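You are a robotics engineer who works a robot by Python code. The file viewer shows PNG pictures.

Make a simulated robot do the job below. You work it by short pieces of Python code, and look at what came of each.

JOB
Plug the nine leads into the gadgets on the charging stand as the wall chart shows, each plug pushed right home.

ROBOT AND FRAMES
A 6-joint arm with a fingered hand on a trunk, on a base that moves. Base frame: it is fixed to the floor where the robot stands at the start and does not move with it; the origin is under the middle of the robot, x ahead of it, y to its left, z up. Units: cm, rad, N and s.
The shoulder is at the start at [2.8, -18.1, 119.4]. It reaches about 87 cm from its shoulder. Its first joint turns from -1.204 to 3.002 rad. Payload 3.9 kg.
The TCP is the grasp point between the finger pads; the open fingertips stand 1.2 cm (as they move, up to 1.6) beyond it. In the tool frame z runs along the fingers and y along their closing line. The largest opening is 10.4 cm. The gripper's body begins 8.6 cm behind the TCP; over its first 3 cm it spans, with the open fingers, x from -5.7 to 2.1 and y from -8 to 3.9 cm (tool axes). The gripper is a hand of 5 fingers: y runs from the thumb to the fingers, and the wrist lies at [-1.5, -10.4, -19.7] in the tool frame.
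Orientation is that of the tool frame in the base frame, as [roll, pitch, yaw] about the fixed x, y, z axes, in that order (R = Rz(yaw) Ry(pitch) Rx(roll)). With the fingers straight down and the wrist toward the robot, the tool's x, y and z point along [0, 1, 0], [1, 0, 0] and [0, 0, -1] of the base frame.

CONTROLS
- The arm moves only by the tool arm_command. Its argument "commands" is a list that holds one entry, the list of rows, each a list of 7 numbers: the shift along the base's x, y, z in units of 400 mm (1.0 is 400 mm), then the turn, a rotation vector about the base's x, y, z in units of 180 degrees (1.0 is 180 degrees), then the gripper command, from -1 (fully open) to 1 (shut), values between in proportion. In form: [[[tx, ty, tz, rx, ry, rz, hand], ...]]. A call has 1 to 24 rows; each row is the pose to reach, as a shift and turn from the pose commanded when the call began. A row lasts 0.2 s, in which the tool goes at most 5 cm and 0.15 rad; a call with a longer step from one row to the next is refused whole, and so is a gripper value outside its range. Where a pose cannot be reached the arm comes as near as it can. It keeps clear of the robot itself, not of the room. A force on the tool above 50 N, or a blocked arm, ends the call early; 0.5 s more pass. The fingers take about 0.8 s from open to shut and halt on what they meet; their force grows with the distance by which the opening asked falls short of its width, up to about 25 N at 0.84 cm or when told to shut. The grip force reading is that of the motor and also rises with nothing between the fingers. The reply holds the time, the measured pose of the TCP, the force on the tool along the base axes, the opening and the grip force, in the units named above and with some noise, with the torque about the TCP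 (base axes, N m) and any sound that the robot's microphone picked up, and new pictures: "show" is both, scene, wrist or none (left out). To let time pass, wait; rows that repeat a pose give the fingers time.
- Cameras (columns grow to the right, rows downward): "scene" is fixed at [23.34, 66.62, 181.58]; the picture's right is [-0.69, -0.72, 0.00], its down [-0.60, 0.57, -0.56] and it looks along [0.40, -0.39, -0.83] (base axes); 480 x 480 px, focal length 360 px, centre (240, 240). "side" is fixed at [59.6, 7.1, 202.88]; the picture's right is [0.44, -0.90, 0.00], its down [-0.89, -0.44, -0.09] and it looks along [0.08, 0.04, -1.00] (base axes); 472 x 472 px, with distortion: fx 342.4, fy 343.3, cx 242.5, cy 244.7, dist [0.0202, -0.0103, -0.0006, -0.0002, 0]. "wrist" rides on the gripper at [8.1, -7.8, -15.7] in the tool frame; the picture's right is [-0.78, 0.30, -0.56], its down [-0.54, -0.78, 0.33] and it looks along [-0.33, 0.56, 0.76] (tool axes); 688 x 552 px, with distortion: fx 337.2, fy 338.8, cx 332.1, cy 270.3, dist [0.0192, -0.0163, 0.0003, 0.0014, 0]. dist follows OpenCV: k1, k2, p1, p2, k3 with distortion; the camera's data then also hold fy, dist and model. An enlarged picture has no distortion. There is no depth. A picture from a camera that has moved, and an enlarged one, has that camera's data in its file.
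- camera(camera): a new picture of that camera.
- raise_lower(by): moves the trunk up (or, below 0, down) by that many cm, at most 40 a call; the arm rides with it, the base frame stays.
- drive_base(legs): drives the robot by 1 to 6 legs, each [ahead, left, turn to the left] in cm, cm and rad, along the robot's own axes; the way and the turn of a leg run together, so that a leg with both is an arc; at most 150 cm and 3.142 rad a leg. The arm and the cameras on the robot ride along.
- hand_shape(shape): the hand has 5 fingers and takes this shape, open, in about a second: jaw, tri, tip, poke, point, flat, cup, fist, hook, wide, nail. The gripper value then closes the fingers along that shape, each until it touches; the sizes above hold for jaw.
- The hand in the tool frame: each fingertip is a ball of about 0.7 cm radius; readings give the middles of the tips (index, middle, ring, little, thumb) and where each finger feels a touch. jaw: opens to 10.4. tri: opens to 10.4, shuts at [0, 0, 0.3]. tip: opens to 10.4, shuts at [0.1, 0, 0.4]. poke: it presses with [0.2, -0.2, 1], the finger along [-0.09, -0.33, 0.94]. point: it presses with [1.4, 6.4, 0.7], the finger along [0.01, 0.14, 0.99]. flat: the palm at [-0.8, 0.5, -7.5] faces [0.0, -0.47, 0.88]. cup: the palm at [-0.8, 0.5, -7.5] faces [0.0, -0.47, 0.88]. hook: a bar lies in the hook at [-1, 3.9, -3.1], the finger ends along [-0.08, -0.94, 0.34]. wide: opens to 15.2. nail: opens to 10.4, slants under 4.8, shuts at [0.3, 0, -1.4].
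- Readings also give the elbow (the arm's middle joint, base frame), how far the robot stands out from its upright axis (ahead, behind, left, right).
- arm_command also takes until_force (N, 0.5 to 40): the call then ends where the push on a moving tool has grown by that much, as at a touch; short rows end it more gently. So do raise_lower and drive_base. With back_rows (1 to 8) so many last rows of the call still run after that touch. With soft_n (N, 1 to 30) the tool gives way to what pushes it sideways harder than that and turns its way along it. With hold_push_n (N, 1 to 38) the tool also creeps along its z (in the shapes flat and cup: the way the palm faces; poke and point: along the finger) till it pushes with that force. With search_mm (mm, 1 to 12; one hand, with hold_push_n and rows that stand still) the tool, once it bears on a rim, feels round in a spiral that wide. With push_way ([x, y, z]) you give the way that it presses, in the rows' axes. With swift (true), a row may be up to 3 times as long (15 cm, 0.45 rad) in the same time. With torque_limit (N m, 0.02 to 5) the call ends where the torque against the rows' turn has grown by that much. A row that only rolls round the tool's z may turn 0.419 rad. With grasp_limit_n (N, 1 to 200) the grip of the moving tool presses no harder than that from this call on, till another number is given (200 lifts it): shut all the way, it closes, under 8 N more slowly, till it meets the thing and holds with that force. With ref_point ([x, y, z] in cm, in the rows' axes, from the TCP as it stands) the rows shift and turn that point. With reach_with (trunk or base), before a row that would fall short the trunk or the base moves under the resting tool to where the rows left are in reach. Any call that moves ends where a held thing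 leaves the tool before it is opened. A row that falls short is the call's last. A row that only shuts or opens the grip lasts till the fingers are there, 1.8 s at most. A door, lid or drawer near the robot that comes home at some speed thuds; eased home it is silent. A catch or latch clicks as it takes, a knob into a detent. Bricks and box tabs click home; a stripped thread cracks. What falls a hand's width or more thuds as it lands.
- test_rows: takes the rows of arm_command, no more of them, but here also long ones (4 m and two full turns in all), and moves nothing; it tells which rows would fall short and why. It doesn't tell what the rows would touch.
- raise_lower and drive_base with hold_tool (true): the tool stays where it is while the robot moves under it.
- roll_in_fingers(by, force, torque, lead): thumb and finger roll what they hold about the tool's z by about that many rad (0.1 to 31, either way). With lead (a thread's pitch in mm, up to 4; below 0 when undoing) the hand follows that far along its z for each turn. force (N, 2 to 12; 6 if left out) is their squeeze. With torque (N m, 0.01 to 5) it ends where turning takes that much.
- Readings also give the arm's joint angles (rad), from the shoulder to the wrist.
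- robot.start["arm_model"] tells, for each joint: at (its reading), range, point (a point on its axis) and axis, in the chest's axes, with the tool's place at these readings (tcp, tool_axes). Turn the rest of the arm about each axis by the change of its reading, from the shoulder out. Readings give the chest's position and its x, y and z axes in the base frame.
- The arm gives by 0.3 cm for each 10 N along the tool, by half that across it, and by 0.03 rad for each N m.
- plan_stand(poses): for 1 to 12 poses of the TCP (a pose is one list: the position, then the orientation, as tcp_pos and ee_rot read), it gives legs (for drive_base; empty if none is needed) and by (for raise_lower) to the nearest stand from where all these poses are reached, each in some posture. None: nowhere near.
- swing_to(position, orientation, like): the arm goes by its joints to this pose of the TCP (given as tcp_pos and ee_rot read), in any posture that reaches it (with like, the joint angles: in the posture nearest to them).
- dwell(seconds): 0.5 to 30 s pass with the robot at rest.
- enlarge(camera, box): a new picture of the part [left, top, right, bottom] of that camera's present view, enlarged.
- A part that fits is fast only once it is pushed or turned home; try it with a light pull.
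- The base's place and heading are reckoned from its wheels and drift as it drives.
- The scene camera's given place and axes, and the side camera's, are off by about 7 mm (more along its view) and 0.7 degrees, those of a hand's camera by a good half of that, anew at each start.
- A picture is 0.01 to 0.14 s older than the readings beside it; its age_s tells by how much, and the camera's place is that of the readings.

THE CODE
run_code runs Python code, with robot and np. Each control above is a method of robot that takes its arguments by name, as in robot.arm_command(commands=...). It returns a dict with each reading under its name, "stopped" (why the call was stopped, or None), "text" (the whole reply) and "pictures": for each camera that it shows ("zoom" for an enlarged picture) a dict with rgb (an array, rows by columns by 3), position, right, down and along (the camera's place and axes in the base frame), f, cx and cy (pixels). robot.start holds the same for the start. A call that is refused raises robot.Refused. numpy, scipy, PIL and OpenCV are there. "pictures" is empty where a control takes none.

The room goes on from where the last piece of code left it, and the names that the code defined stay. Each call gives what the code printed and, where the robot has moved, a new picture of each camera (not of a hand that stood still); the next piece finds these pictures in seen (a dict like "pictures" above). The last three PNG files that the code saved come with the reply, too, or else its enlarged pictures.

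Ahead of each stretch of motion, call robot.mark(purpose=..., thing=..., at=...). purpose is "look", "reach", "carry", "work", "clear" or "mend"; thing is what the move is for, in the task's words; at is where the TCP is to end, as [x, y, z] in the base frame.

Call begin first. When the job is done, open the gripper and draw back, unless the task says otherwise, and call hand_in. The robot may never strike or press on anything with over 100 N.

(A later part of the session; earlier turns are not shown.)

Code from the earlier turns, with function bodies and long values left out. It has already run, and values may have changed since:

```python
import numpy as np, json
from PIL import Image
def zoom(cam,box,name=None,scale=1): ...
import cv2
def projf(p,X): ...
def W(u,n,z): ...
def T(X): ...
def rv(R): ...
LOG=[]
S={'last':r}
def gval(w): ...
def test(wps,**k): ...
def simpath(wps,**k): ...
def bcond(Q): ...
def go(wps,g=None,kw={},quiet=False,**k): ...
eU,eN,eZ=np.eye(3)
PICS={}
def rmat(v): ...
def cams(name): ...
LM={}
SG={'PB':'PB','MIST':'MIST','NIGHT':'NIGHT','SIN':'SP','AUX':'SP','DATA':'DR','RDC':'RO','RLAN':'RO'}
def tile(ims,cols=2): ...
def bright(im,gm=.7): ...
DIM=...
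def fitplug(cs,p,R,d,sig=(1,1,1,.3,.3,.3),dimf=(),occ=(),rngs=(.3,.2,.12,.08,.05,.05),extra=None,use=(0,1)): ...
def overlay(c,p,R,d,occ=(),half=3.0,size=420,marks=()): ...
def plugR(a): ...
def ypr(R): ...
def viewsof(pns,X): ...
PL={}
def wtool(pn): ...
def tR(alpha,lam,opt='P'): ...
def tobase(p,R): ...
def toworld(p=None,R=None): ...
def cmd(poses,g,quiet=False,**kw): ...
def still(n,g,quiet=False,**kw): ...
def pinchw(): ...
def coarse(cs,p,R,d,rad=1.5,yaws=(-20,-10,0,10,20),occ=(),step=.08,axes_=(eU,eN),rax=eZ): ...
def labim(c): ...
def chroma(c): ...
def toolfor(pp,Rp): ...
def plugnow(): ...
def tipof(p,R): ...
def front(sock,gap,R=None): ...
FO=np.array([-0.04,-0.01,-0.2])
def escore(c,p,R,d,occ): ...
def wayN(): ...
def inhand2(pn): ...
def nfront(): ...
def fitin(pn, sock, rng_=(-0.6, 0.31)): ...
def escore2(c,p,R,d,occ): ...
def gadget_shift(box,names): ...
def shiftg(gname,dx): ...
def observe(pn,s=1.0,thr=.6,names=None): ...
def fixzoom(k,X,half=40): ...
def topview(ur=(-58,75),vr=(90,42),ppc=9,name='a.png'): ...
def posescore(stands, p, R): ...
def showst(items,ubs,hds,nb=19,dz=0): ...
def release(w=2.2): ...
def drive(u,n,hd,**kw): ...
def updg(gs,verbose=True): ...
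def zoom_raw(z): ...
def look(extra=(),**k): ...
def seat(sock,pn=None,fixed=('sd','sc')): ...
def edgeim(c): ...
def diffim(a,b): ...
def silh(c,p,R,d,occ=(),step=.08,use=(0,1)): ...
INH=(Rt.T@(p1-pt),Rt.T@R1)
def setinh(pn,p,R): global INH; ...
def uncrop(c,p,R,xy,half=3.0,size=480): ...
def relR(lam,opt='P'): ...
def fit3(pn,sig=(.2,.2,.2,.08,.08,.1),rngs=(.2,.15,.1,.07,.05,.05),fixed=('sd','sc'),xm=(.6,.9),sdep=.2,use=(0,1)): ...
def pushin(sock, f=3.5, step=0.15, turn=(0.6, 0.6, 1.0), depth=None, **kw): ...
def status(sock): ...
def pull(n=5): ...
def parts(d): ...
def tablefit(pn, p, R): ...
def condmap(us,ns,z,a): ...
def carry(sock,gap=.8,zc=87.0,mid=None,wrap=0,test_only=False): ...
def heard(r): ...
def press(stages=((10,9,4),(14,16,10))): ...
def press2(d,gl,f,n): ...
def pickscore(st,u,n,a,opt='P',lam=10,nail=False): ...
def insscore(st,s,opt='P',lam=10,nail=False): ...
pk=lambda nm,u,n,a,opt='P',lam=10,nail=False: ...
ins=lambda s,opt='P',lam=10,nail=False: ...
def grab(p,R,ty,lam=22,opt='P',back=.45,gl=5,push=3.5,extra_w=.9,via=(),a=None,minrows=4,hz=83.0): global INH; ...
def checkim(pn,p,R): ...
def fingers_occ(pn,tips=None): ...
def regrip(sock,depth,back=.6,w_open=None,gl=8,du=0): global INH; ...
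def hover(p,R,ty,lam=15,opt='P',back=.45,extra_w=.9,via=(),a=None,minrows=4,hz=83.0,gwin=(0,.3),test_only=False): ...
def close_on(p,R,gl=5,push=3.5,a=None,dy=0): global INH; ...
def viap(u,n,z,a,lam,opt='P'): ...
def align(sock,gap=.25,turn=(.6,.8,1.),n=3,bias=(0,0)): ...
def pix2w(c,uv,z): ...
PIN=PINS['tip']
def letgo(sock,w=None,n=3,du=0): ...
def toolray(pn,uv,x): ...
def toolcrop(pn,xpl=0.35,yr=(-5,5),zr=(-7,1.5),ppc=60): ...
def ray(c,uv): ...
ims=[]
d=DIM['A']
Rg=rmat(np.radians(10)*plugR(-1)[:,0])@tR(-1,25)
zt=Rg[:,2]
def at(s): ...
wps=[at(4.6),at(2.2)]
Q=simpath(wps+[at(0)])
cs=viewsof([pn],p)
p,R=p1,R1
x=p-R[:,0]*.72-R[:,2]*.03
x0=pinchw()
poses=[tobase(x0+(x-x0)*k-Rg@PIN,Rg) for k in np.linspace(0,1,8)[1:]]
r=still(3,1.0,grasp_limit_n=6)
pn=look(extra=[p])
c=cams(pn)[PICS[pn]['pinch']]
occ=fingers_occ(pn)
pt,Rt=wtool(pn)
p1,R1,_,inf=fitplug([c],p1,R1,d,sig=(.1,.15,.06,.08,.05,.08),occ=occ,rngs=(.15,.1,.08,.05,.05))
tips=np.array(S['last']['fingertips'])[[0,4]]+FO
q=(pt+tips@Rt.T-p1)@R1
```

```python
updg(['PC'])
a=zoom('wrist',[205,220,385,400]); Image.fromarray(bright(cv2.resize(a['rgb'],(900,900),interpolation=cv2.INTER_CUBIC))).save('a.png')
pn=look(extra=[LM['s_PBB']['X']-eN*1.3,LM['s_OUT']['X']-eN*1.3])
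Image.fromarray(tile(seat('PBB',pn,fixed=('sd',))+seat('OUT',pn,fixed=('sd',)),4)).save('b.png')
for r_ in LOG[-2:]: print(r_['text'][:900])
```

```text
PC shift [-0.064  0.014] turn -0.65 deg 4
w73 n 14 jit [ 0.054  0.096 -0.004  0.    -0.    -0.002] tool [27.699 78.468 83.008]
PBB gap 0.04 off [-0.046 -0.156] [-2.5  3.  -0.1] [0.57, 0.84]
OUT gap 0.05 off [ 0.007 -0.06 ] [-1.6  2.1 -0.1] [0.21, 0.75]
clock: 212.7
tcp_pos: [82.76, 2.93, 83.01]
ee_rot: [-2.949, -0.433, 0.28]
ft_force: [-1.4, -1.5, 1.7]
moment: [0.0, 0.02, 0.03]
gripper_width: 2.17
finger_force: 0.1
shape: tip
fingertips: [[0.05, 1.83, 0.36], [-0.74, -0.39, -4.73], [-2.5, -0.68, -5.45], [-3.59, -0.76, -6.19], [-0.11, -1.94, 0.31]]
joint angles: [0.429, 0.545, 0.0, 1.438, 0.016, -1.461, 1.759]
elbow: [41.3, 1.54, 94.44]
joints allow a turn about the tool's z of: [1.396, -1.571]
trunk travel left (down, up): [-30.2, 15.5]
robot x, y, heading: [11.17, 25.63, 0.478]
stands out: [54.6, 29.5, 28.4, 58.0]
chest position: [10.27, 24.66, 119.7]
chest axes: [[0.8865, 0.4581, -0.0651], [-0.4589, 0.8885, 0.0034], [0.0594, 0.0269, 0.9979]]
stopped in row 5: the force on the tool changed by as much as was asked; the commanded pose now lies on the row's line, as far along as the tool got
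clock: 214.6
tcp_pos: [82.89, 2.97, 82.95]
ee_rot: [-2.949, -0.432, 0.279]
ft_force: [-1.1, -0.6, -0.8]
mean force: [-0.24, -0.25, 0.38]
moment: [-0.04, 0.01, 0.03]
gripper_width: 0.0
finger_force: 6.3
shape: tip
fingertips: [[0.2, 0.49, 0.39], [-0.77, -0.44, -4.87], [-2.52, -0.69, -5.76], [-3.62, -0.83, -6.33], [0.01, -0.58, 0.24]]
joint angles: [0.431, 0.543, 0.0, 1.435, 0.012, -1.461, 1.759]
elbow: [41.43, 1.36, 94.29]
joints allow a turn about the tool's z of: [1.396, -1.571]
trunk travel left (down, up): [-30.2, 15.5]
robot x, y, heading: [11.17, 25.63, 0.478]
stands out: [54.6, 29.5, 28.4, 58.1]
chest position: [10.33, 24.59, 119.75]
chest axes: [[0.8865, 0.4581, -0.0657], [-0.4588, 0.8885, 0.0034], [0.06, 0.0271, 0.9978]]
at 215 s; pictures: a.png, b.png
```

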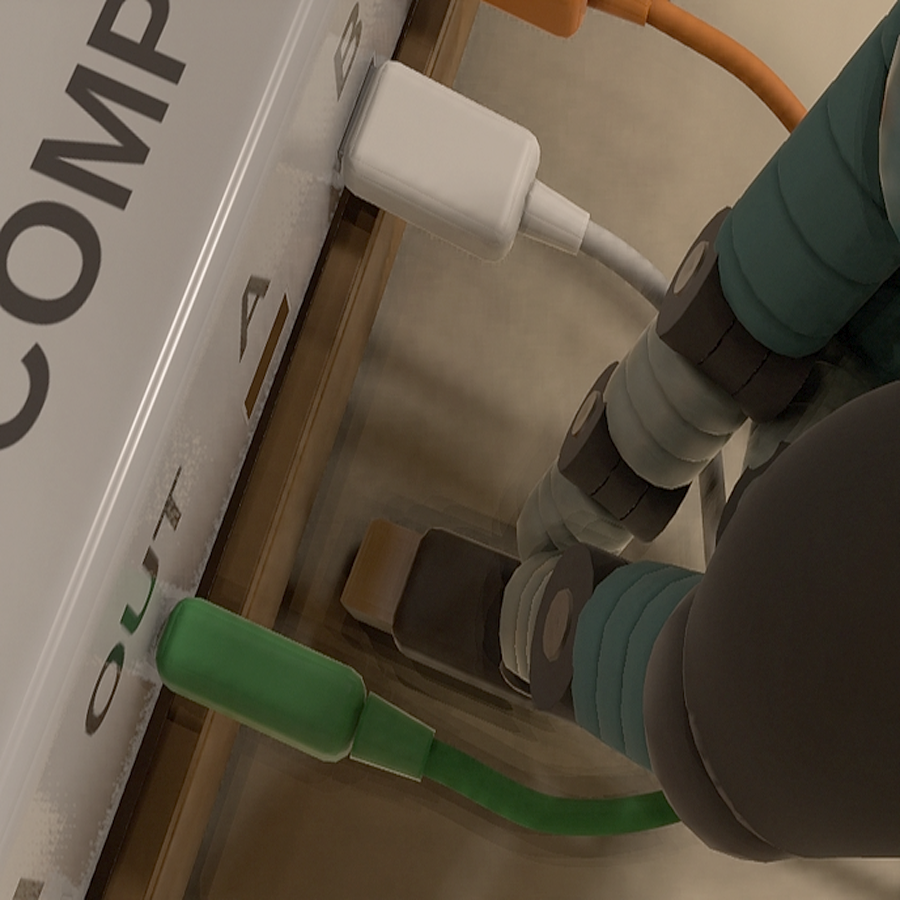

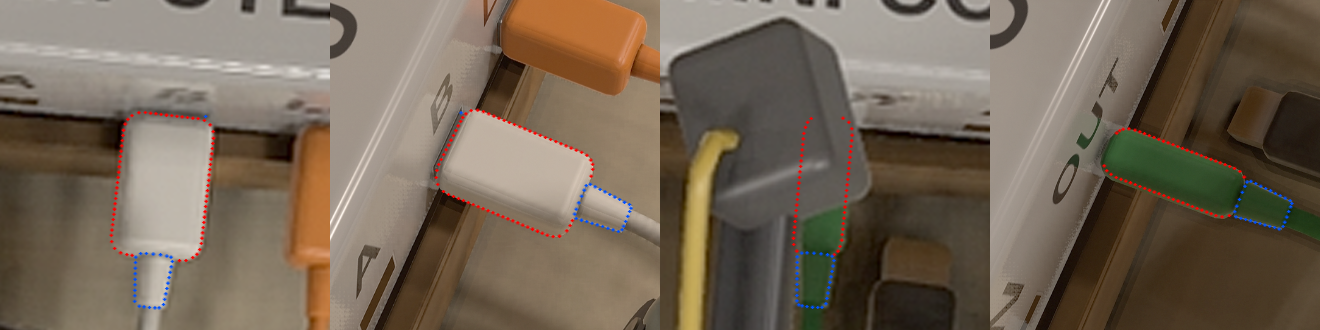

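```python
p,R=p1,R1; Rg=rmat(np.radians(5)*plugR(-2.5)[:,0])@tR(-2.5,30); x=p-R[:,0]*.8-R[:,2]*.02; print(x)
go([tobase(x+[.1,-.15,1.5]-Rg@PIN,Rg)],gval(2.25),minrows=4)
x0=pinchw(); print(x0)
poses=[tobase(x0+(x-x0)*k-Rg@PIN,Rg) for k in np.linspace(0,1,7)[1:]]
r=cmd(poses,S['g'],until_force=6); print(pinchw(),x,r['fingertips'])
pn=look(extra=[p]); c=cams(pn)[PICS[pn]['pinch']]; occ=fingers_occ(pn); pt,Rt=wtool(pn)
def holdfit(pn,p,R,rad=.4,sig=(.15,.15,.08,.1,.08,.08)):
    c=cams(pn)[PICS[pn]['pinch']]; occ=fingers_occ(pn); pt,Rt=wtool(pn); d=DIM[S['ty']]
    p1,R1=coarse([c],p,R,d,rad,(-4,0,4),step=.05)
    p1,R1,_,inf=fitplug([c],p1,R1,d,sig=sig,occ=occ,rngs=(.15,.1,.08,.05,.05)); setinh(pn,p1,R1); S['tabpic']=pn
    tips=np.array(S['last']['fingertips'])[[0,4]]+FO; q=(pt+tips@Rt.T-p1)@R1
    print(p1,ypr(R1),inf['inl'],'inhand',INH[0],'tips in plug frame',q.ravel())
    Image.fromarray(bright(overlay(c,p1,R1,d,occ,size=600,half=3))).save('a.png'); return p1,R1
p1,R1=holdfit(pn,p,R)
```

```text
[27.181 78.677 81.455]
t 216.2 tcp [27.008 78.31  83.05 ] F [ 1.656 -0.432  0.   ] w 2.28 gf 0.0 q [ 0.382  0.501  1.473 -0.131 -1.407  1.845] stop None
    ["joints allow a turn about the tool's z of: [1.571, -1.571]"]
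[27.241 78.575 82.968]
t 217.9 tcp [26.923 78.204 81.87 ] F [3.061 0.415 4.7  ] w 2.47 gf 0.0 q [ 0.368  0.485  1.447 -0.15  -1.361  1.854] stop None
    ["joints allow a turn about the tool's z of: [1.745, -1.396]"]
[27.155 78.47  81.788] [27.181 78.677 81.455] [[0.01, 1.74, 0.3], [-0.75, -0.42, -4.7], [-2.57, -0.72, -5.59], [-3.61, -0.94, -6.19], [-0.08, -1.96, 0.33]]
w74 n 16 jit [-0.124  0.236  0.037  0.001 -0.001 -0.   ] tool [27.18  78.5   81.889]
[26.767 79.383 81.098] [ -8.1 -11.1   0.2] [0.81] inhand [ 0.333 -0.377  1.15 ] tips in plug frame [-0.71  -2.235  0.418 -1.187  1.433  0.569]
at 218 s; pictures: scene, wrist, side, a.png
```

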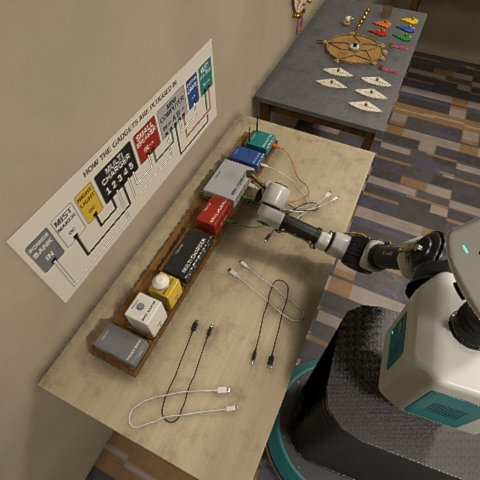

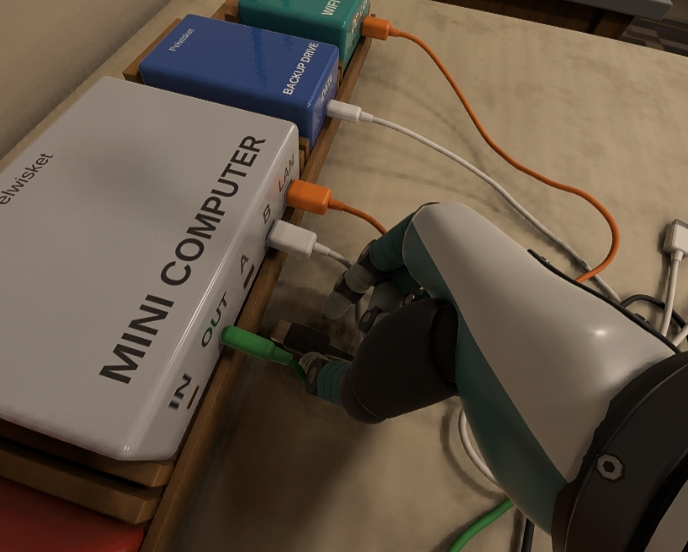

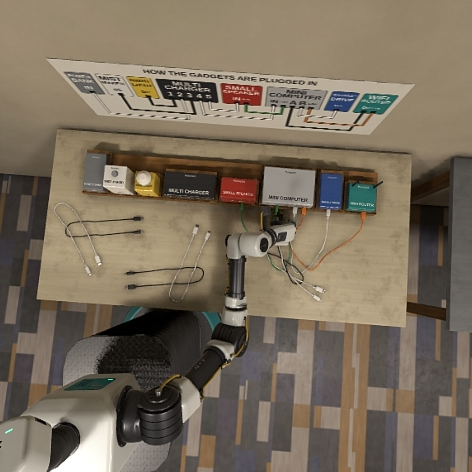

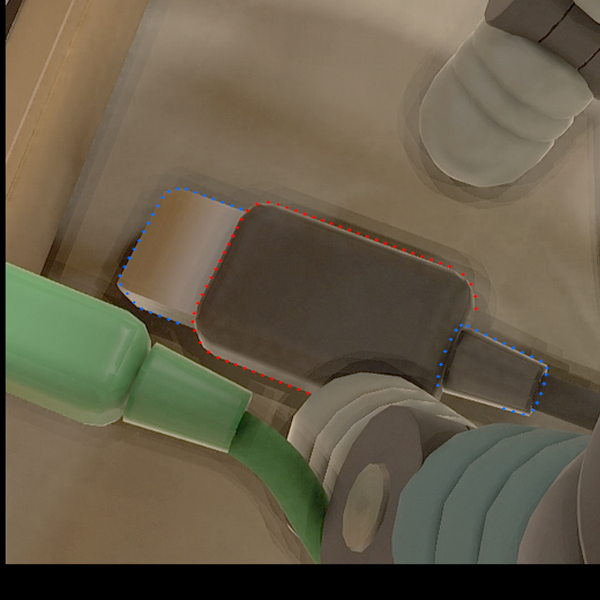

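```python
x0=pinchw(); Rg0=Rg; Rg=rmat(np.radians(3)*plugR(-5)[:,0])@tR(-5,29)
D=[(.2,.05,0),(.35,.1,-.1),(.38,.2,-.3),(.35,.25,-.42),(.35,.25,-.42)]
poses=[]
for i,dl in enumerate(D):
    Rk=rmat(rv(Rg@Rg0.T)*min(1,(i+1)/3))@Rg0; poses.append(tobase(x0+np.array(dl)-Rk@PIN,Rk))
r=cmd(poses,S['g']); print(pinchw())
r=still(3,1.0,grasp_limit_n=6); print(r['fingertips'])
pn=look(extra=[p1]); p1,R1=holdfit(pn,p1+[.4,0,0],plugR(-5)@rmat(np.array([0,np.radians(12),0])),rad=.5)
```

```text
t 219.5 tcp [27.136 78.528 81.48 ] F [ 1.956 -0.764  4.5  ] w 2.02 gf 0.1 q [ 0.407  0.45   1.386 -0.23  -1.372  1.868] stop None
    ["joints allow a turn about the tool's z of: [1.745, -1.571]"]
[27.316 78.914 81.355]
t 221.1 tcp [27.157 78.445 81.38 ] F [-0.468 -1.749  1.8  ] w 0.83 gf 6.1 q [ 0.407  0.449  1.382 -0.234 -1.37   1.869] stop None
    ['mean force: [-0.92, -0.57, 2.34]', 'touch: [[0.11, 0.77, 0.49], -, -, -, [-0.08, -0.82, 0.35]]', "joints allow a turn about the tool's z of: [1.745, -1.571]"]
[[0.07, 1.19, 0.43], [-0.8, -0.38, -5.41], [-2.48, -0.69, -6.23], [-3.58, -0.68, -6.77], [0.02, -1.43, 0.28]]
w75 n 17 jit [-0.052  0.1    0.15   0.001 -0.001 -0.   ] tool [27.496 78.732 81.36 ]
[27.466 79.406 80.997] [-9.2 -8.6 -5.6] [0.93] inhand [ 0.407 -0.071  0.646] tips in plug frame [-0.451 -1.292 -0.078 -0.788  1.273  0.369]
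at 221 s; pictures: scene, wrist, side, a.png
```

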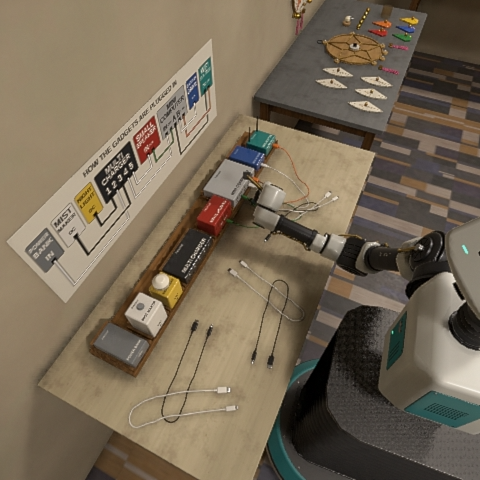

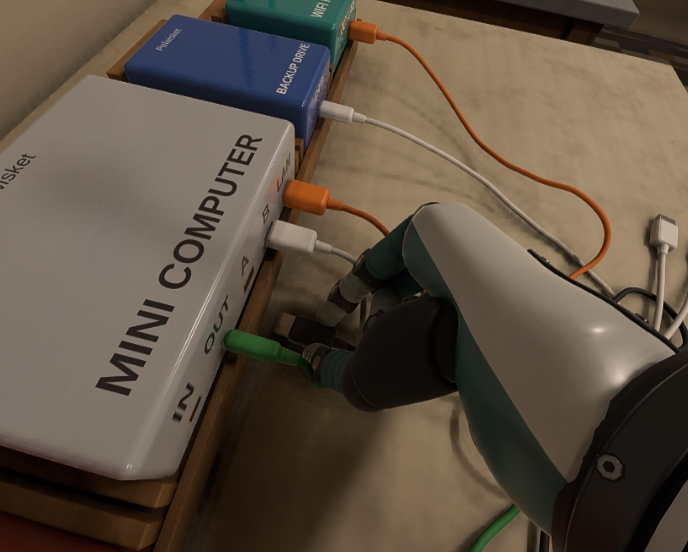

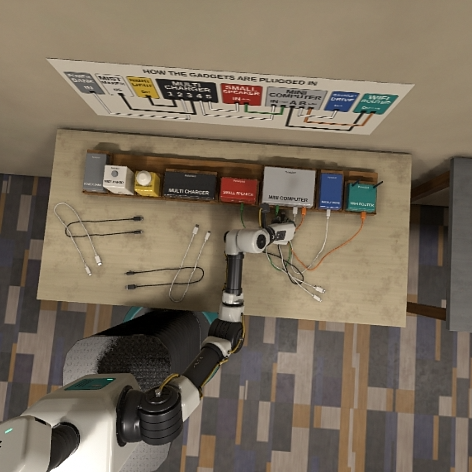

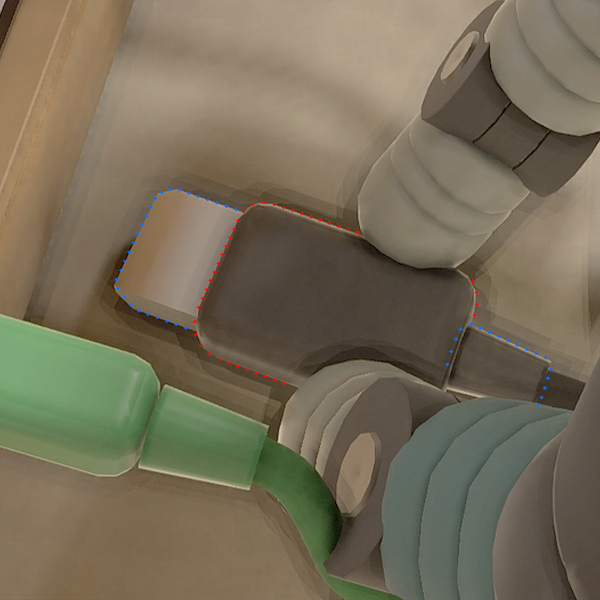

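```python
p,R=plugnow(); Rr=R.T@plugR(0)
w=rv(Rr)*np.array([.7,1,1])
pts=[(p+[.35,-.7,1.6],R@rmat(w*.2)),(np.array([28.2,78.9,84.4]),R@rmat(w)),(front('PA',.6)+[0,0,.05],R@rmat(w))]
wps=[tobase(*toolfor(a,b)) for a,b in pts]
Q=simpath(wps,vmax=1.2); print(bcond(Q).max())
robot.mark(purpose='mend',thing='black lead 3, USB plug to computer A',at=list(W(28.3,79.6,84.6)))
go(wps,1.0,vmax=1.2)
updg(['PC']); pn=look(); p,R=fit3(pn,sdep=.08); checkim(pn,p,R); print(tipof(p,R)-LM['s_PA']['X'])
pt,Rt=wtool(pn); tips=np.array(S['last']['fingertips'])[[0,4]]+FO; print(((pt+tips@Rt.T-p)@R).ravel())
```

```text
rows 5 err 0.0000 margin 0.64 min|j6| 1.20 maxstep 0.13 end [ 0.293  0.612  1.513  0.018 -1.202  1.875]
-0.3734688921113227
t 222.5 tcp [28.068 79.485 84.36 ] F [ 0.077 -0.352 -0.9  ] w 0.82 gf 5.7 q [ 0.295  0.602  1.522  0.005 -1.21   1.874] stop None
    ['touch: [[0.05, 0.84, 0.48], -, -, -, [-0.21, -0.84, 0.51]]', "joints allow a turn about the tool's z of: [2.094, -1.222]"]
PC shift [-0.064  0.013] turn -0.64 deg 4
w76 n 23 jit [ 0.045  0.106  0.109 -0.001 -0.001 -0.   ] tool [28.411 79.704 84.372]
plug [28.244 80.397 84.015] [ 2.1  0.3 -4.4] tip [28.162 82.611 84.027] [0.68, 0.82, 0.43] inhand [ 0.331 -0.069  0.723]
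[-0.123 -0.444 -0.225]
[-0.484 -1.288 -0.035 -0.889  1.17   0.453]
at 223 s; pictures: scene, wrist, side, a.png, b.png
```

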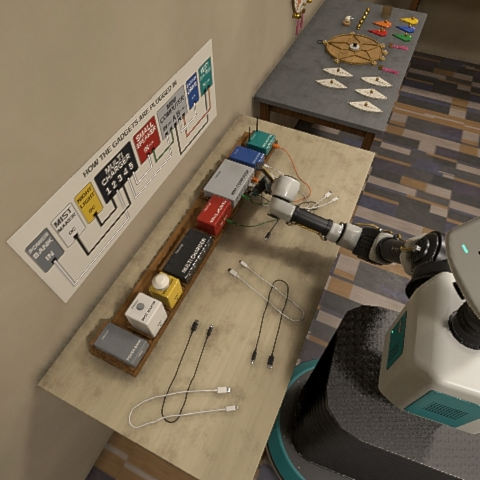

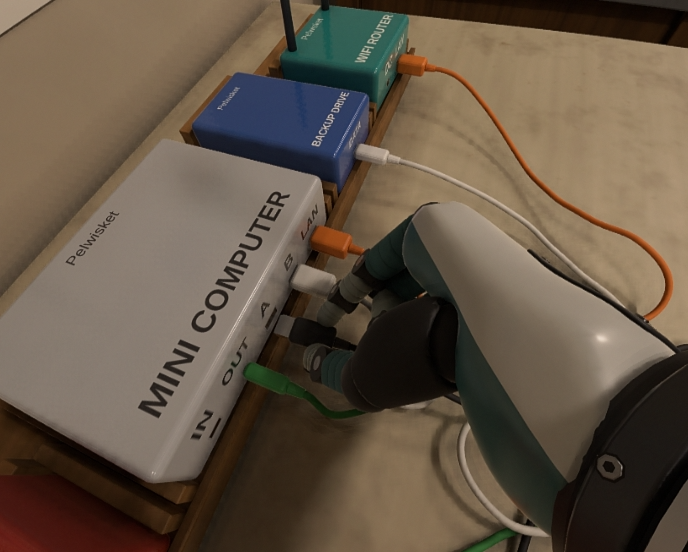

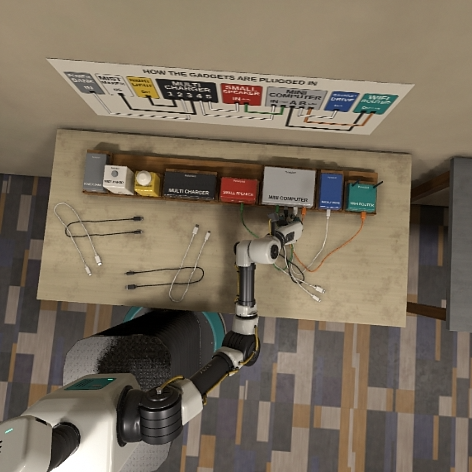

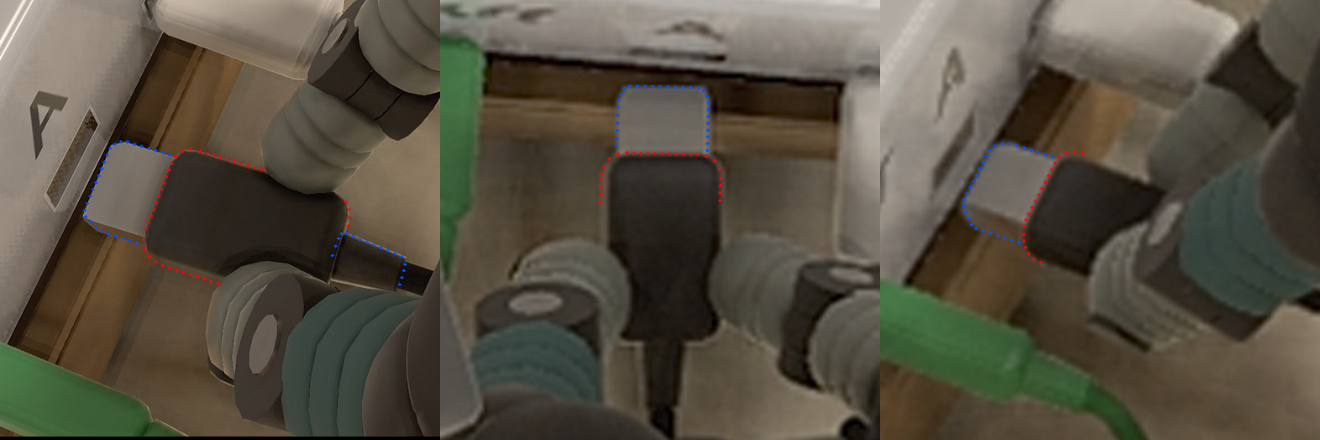

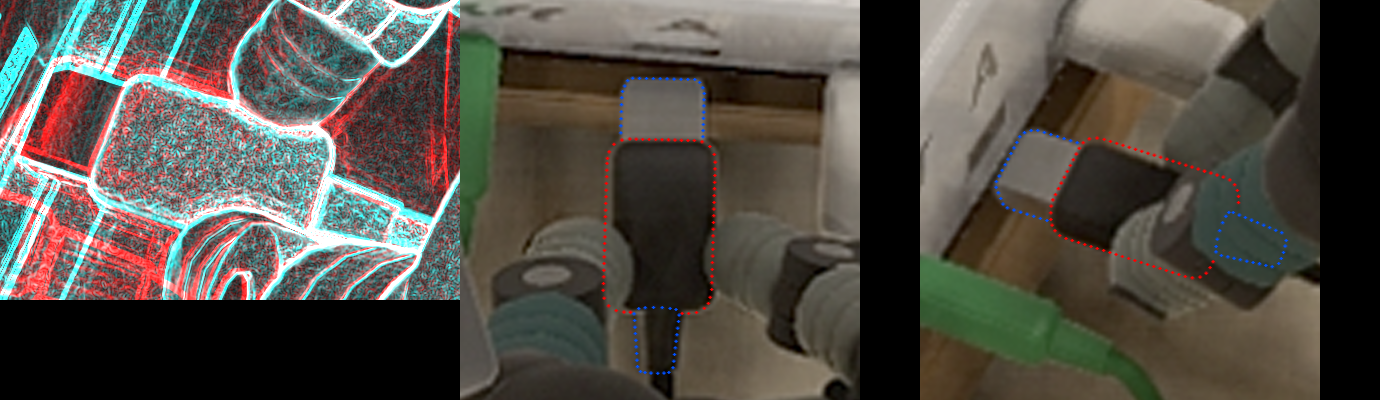

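```python
robot.mark(purpose='work',thing='black USB plug into computer A',at=list(W(28.4,81.2,84.6)))
align('PA',gap=.2,turn=(.8,.8,1.))
pn=look(); p,R=fit3(pn,sdep=.06); print(tipof(p,R)-LM['s_PA']['X'])
def sockview(pn,sock,p,R,name='b.png'):
    X=LM['s_'+sock]['X']; c=cams(pn)[PICS[pn]['pinch']]; d=DIM[S['ty']]; uv0=projf(c,X-eN*.3)[0]; sc_=c['f']/((X-c['position'])@c['along']); h=int(1.5*sc_); l,t=(uv0-h).astype(int)
    M=np.array([[1,0,-l],[0,1,-t]],float)*600/(2*h); im=bright(cv2.warpAffine(c['rgb'],M,(600,600),flags=cv2.INTER_CUBIC)).copy()
    t0=tipof(p,R); t1=t0+R[:,0]*((X-t0)[1]/R[1,0])
    for X0,Rr,col in ((X,plugR(0),(0,255,0)),(t1,R,(255,0,255))):
        P=np.array([X0+Rr[:,1]*a*d['mw']/2+Rr[:,2]*b*d['mh']/2 for a,b in ((1,1),(1,-1),(-1,-1),(-1,1))]); uv=(projf(c,P)-.5-[l,t])*600/(2*h)
        cv2.polylines(im,[np.round(uv*16).astype(np.int32)],True,col,1,cv2.LINE_AA,4)
    Image.fromarray(im).save(name)
sockview(pn,'PA',p,R)
```

```text
t 223.9 tcp [28.074 79.611 84.49 ] F [ 0.498  0.45  -0.4  ] w 0.88 gf 3.4 q [ 0.321  0.614  1.515  0.063 -1.251  1.895] stop None
    ['touch: [[0.0, 0.8, 0.49], -, -, -, [-0.2, -0.77, 0.4]]', "joints allow a turn about the tool's z of: [1.745, -1.222]"]
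w77 n 22 jit [-0.089  0.175  0.008 -0.001  0.001 -0.001] tool [28.447 79.869 84.646]
plug [28.313 80.543 84.258] [-1.   0.1 -1. ] tip [28.352 82.757 84.26 ] [0.82, 0.48, 0.49] inhand [ 0.294 -0.032  0.731]
[ 0.067 -0.297  0.008]
at 224 s; pictures: scene, wrist, side, a.png, b.png
```

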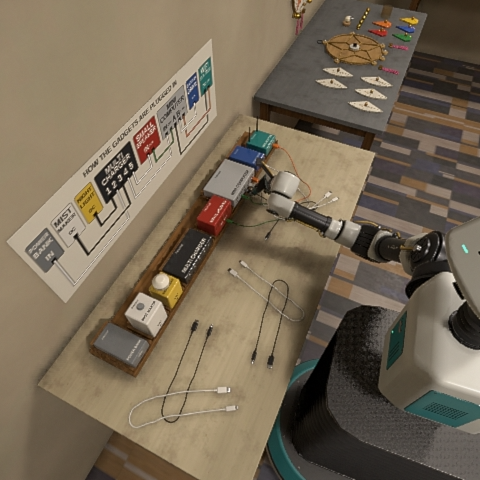

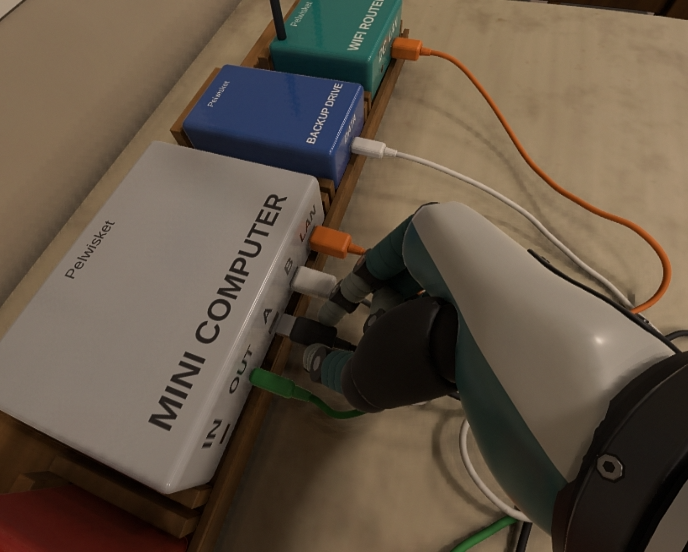

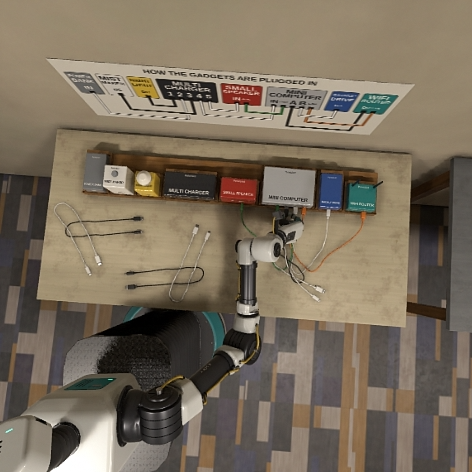

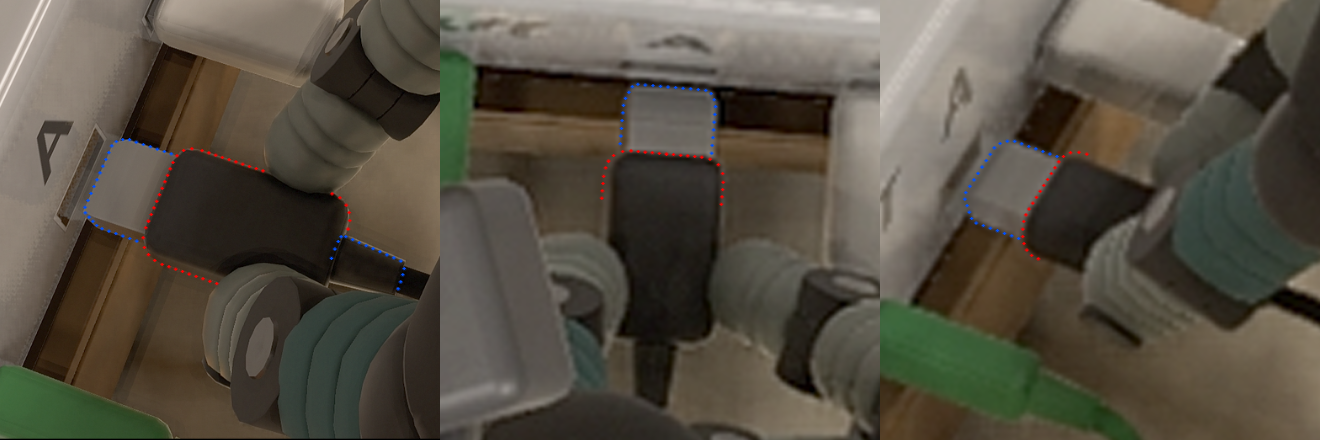

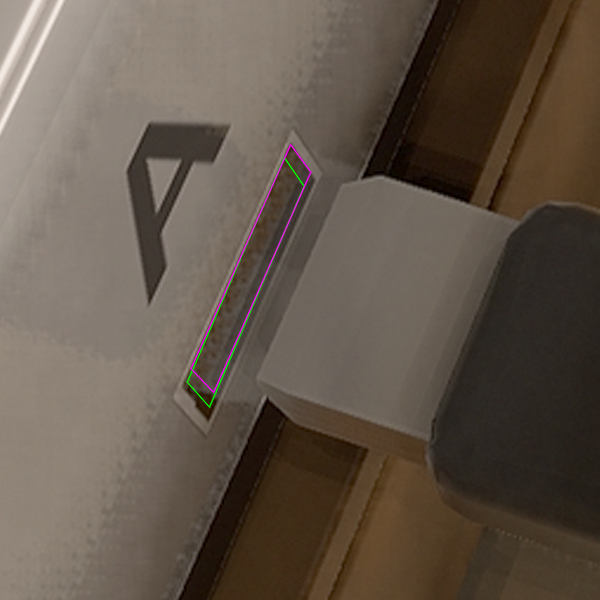

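```python
pushin('PA',f=3.5,depth=.38,turn=(0,0,0))
def status3(sock,**k):
    updg([SG[sock]]); pn=look(); p,R=plugnow(); c=cams(pn)[PICS[pn]['pinch']]; d=DIM[S['ty']]
    p,R,im=fitin(pn,sock); setinh(pn,p,R); p,R=fit3(pn,sdep=.06,use=(0,1,2),**k)
    pt,Rt=wtool(pn); tips=np.array(S['last']['fingertips'])[[0,4]]+FO
    print('tip-socket',tipof(p,R)-LM['s_'+sock]['X'],'tips in plug',((pt+tips@Rt.T-p)@R).ravel()); return p,R
p,R=status3('PA')
```

```text
t 225.5 tcp [28.038 80.205 84.72 ] F [ 0.095 -2.506  0.2  ] w 0.73 gf 5.9 q [ 0.347  0.6    1.485  0.054 -1.244  1.878] stop None
    ['touch: [[-0.02, 0.89, 0.5], -, -, -, [-0.22, -0.73, 0.48]]', "joints allow a turn about the tool's z of: [1.745, -1.222]"]
tip-socket [0.03  0.296 0.235] home at 0.93
PC shift [-0.064  0.013] turn -0.64 deg 4
w78 n 22 jit [-0.092  0.07  -0.026 -0.     0.    -0.   ] tool [28.488 80.598 84.693]
fit 2.35 [28.318 81.662 84.595] [ 0.2  4.3 -0.5] tip-socket [0.024 0.816 0.51 ] depth by centre 0.82 of 0.93 [0.4] inhand [ 0.778 -0.099  0.746]
plug [28.297 81.681 84.598] [-0.4  1.9 -0.7] tip [28.313 83.894 84.672] [0.48, 0.35, 0.62] inhand [ 0.794 -0.118  0.758]
tip-socket [0.028 0.84  0.42 ] tips in plug [-0.811 -1.388 -0.2   -1.267  1.194  0.196]
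at 226 s; pictures: scene, wrist, side, a.png
```

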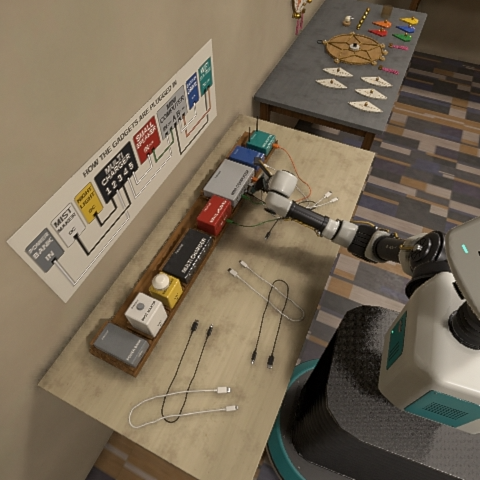

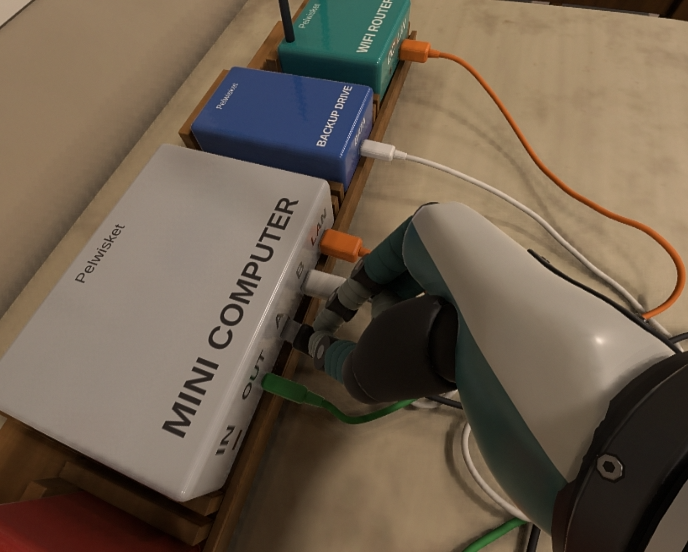

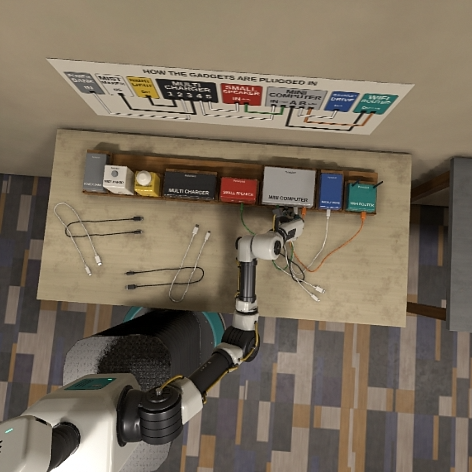

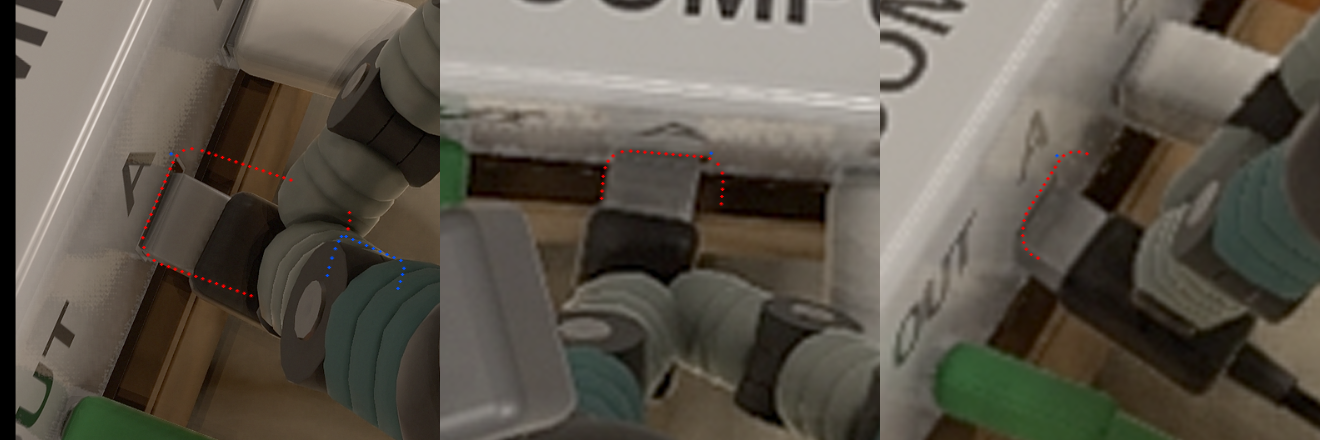

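```python
pn='w78'; d=DIM['A']; X=LM['s_PA']['X']; c=cams(pn)[PICS[pn]['pinch']]; cs=[c,fixzoom('sd',X-eN*2,half=25),fixzoom('sc',X-eN*2,half=25)]; occ=fingers_occ(pn); best=[]
for pit in (10,18,26,34):
  for yaw in (-14,-7):
    for roll in (-12,0,12):
        R=plugR(yaw)@rmat(np.array([0,np.radians(-pit),0]))@rmat(np.array([np.radians(roll),0,0])); p=X+[-.05,.05,0]-R[:,0]*(d['L']/2+d['ml'])
        p,R,_,inf=fitplug(cs,p,R,d,sig=(.2,.2,.2,.15,.15,.15),occ=occ,rngs=(.25,.15,.1,.08,.05),use=(0,1,2)); best.append((sum(escore2(k,p,R,d,occ) for k in cs),p,R,inf['inl']))
best.sort(key=lambda a:-a[0])
for b in best[:5]: print(round(b[0],2),b[1],ypr(b[2]),b[3],tipof(b[1],b[2])-X)
_,p,R,_=best[0]
Image.fromarray(tile([bright(overlay(k,p,R,d,size=520,half=3.2)) for k in cs],3)).save('a.png'); print(S['last']['fingertips'],S['last']['gripper_width'])
```

```text
10.76 [28.04  81.058 83.665] [-5.7 15.9  0.6] [0.66, 0.41, 0.44] [-0.034  0.122  0.021]
10.76 [28.018 81.027 83.748] [ -7.4  10.6 -10.2] [0.71, 0.44, 0.45] [ 0.013  0.132 -0.097]
10.69 [28.026 81.051 83.685] [-7.  13.5 -7.6] [0.7, 0.38, 0.43] [ 0.002  0.134 -0.049]
10.68 [27.99  81.035 83.736] [-8.4 11.3 -7.7] [0.66, 0.44, 0.5] [ 0.022  0.129 -0.083]
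10.66 [28.044 81.059 83.653] [-6.5 14.4 -9.8] [0.66, 0.41, 0.42] [ 0.002  0.135 -0.048]
[[0.15, 1.25, 0.4], [-0.92, -0.43, -5.35], [-2.39, -0.62, -6.08], [-3.67, -0.67, -6.7], [-0.17, -1.38, 0.29]] 0.73
at 226 s; pictures: a.png
```

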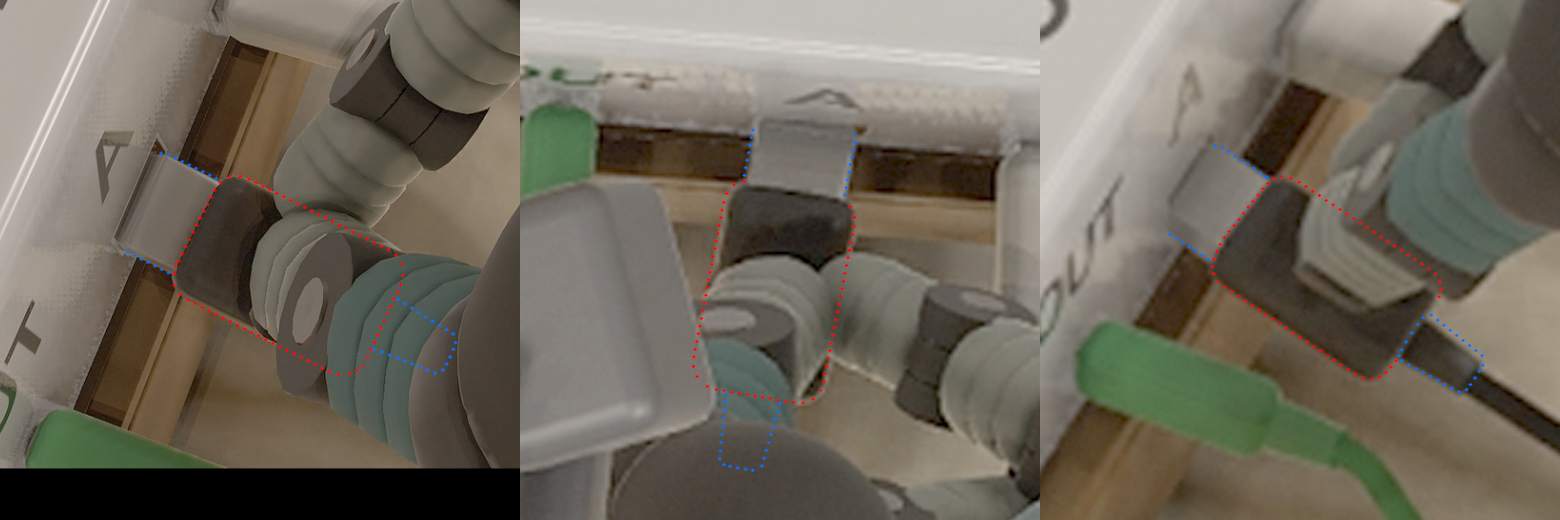

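```python
robot.mark(purpose='mend',thing='black USB plug leaning in computer A',at=list(W(27.9,79.3,85.2)))
x0=pinchw(); _,R0=toworld(); Rg=tR(-4,27); print(x0,T(S['last']['ft_force']))
wps=[tobase(x0+[0,0,.6]-R0@PIN,R0),tobase(np.array([27.95,79.0,85.2])-Rg@PIN,Rg)]
go(wps,gval(1.3),minrows=6,gwin=(.3,.7))
pn=look(extra=[p]); c=cams(pn)[PICS[pn]['pinch']]; cs=[c,fixzoom('sd',X-eN*2,half=25),fixzoom('sc',X-eN*2,half=25)]; occ=fingers_occ(pn); best=[]
for pit in (3,10,18,26):
  for yaw in (-10,-3):
    for roll in (-6,6):
        R=plugR(yaw)@rmat(np.array([0,np.radians(-pit),0]))@rmat(np.array([np.radians(roll),0,0])); p=X+[-.05,.05,0]-R[:,0]*(d['L']/2+d['ml'])
        p,R,_,inf=fitplug(cs,p,R,d,sig=(.2,.2,.2,.15,.15,.15),occ=occ,rngs=(.25,.15,.1,.08,.05),use=(0,1,2)); best.append((sum(escore2(k,p,R,d,occ) for k in cs),p,R,inf['inl']))
best.sort(key=lambda a:-a[0])
for b in best[:4]: print(round(b[0],2),b[1],ypr(b[2]),b[3],tipof(b[1],b[2])-X)
_,p,R,_=best[0]
Image.fromarray(tile([bright(overlay(k,p,R,d,size=520,half=3.5)) for k in cs],3)).save('a.png')
```

```text
[28.381 80.696 84.574] [ 0.095 -2.506  0.2  ]
t 227.9 tcp [27.66  78.496 85.27 ] F [ 0.291  0.745 -0.4  ] w 1.35 gf 0.0 q [ 0.452  0.464  1.431 -0.255 -1.47   1.78 ] stop None
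    ["joints allow a turn about the tool's z of: [1.571, -1.745]"]
w79 n 18 jit [ 0.012  0.134  0.118  0.001 -0.    -0.   ] tool [28.021 78.816 85.265]
12.08 [28.07  81.013 83.684] [-5.4 14.6 12. ] [0.82, 0.4, 0.61] [-0.015  0.092 -0.008]
12.08 [28.076 81.017 83.672] [-5.3 14.9 11.9] [0.8, 0.37, 0.55] [-0.011  0.093 -0.011]
12.08 [28.07  81.014 83.685] [-5.3 14.9 11.6] [0.79, 0.4, 0.61] [-0.018  0.09   0.004]
12.08 [28.074 81.015 83.675] [-5.3 15.  11.9] [0.79, 0.38, 0.6] [-0.014  0.09  -0.003]
at 228 s; pictures: scene, wrist, side, a.png
```

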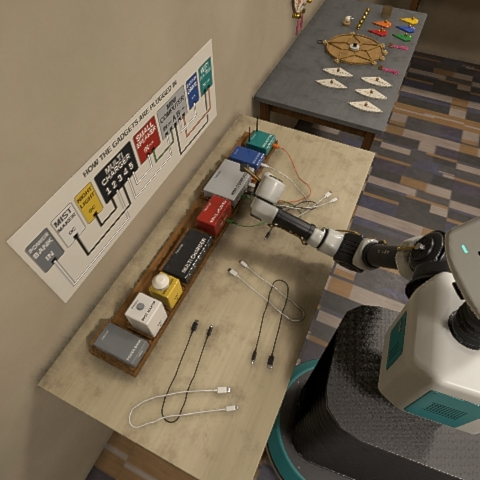

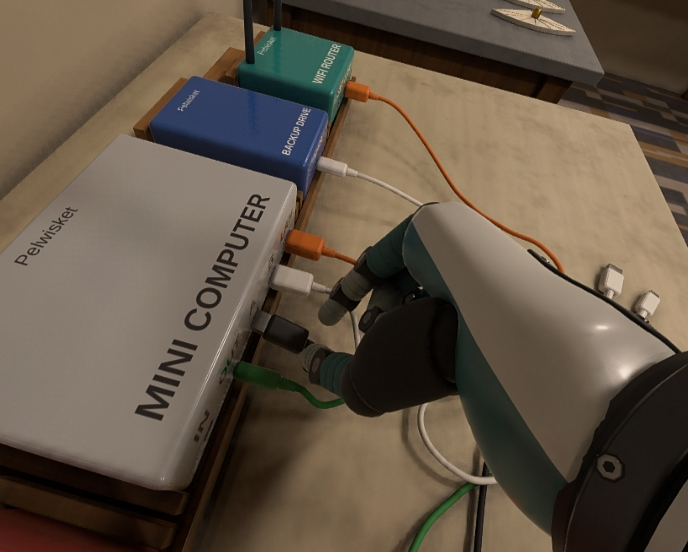

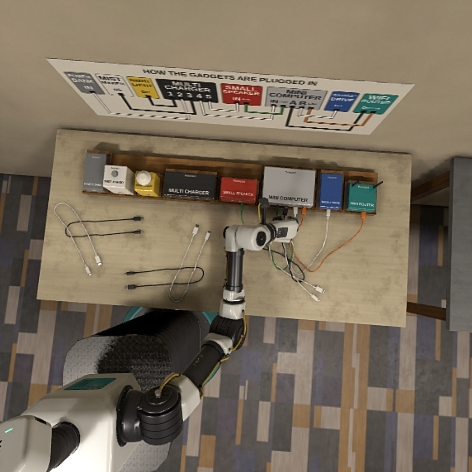

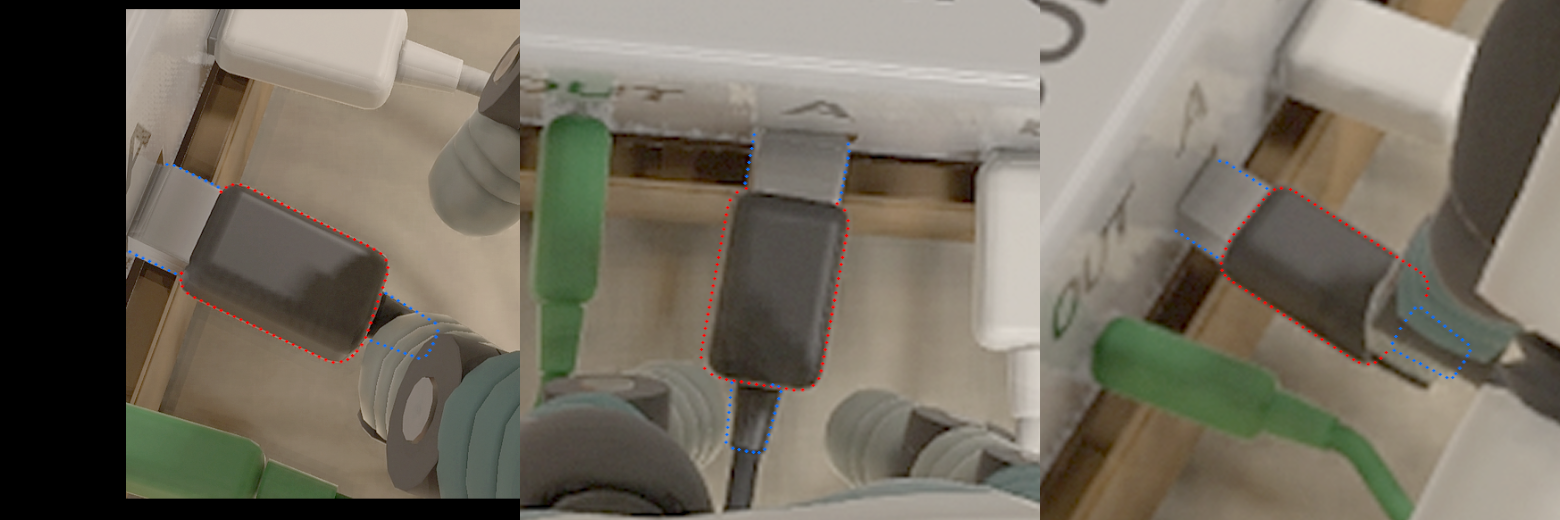

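```python
x=p-R[:,0]*2.02-R[:,2]*.05; Rg=rmat(np.radians(6)*plugR(-5)[:,0])@tR(-5,36); print(x)
robot.mark(purpose='mend',thing='black USB plug leaning in computer A',at=list(W(*x)))
x0=pinchw(); _,R0=toworld(); poses=[]
for k,kr in zip((.08,.25,.45,.65,.85,1,1),(.4,.8,1,1,1,1,1)):
    Rk=rmat(rv(Rg@R0.T)*kr)@R0; poses.append(tobase(x0+(x-x0)*k+[0,-.15*np.sin(np.pi*k),0]-Rk@PIN,Rk))
r=cmd(poses,S['g'])
pn=look(extra=[p]); print(pinchw(),x)
p1,R1=holdfit(pn,p,R,rad=.1)
```

```text
[27.877 79.08  83.127]
t 229.4 tcp [27.646 78.651 83.36 ] F [ 0.004 -0.538 -0.6  ] w 1.35 gf 0.1 q [ 0.34   0.51   1.482 -0.161 -1.325  1.976] stop None
    ["joints allow a turn about the tool's z of: [1.571, -1.396]"]
w80 n 23 jit [-0.081  0.138  0.057 -0.    -0.001  0.   ] tool [27.98  78.921 83.384]
[27.895 79.03  83.256] [27.877 79.08  83.127]
[28.061 81.001 83.737] [-4.2 16.4 11.4] [0.84] inhand [ 1.88  -0.139  0.95 ] tips in plug frame [-1.984 -1.335  0.167 -2.01   1.368  0.018]
at 229 s; pictures: scene, wrist, side, a.png
```

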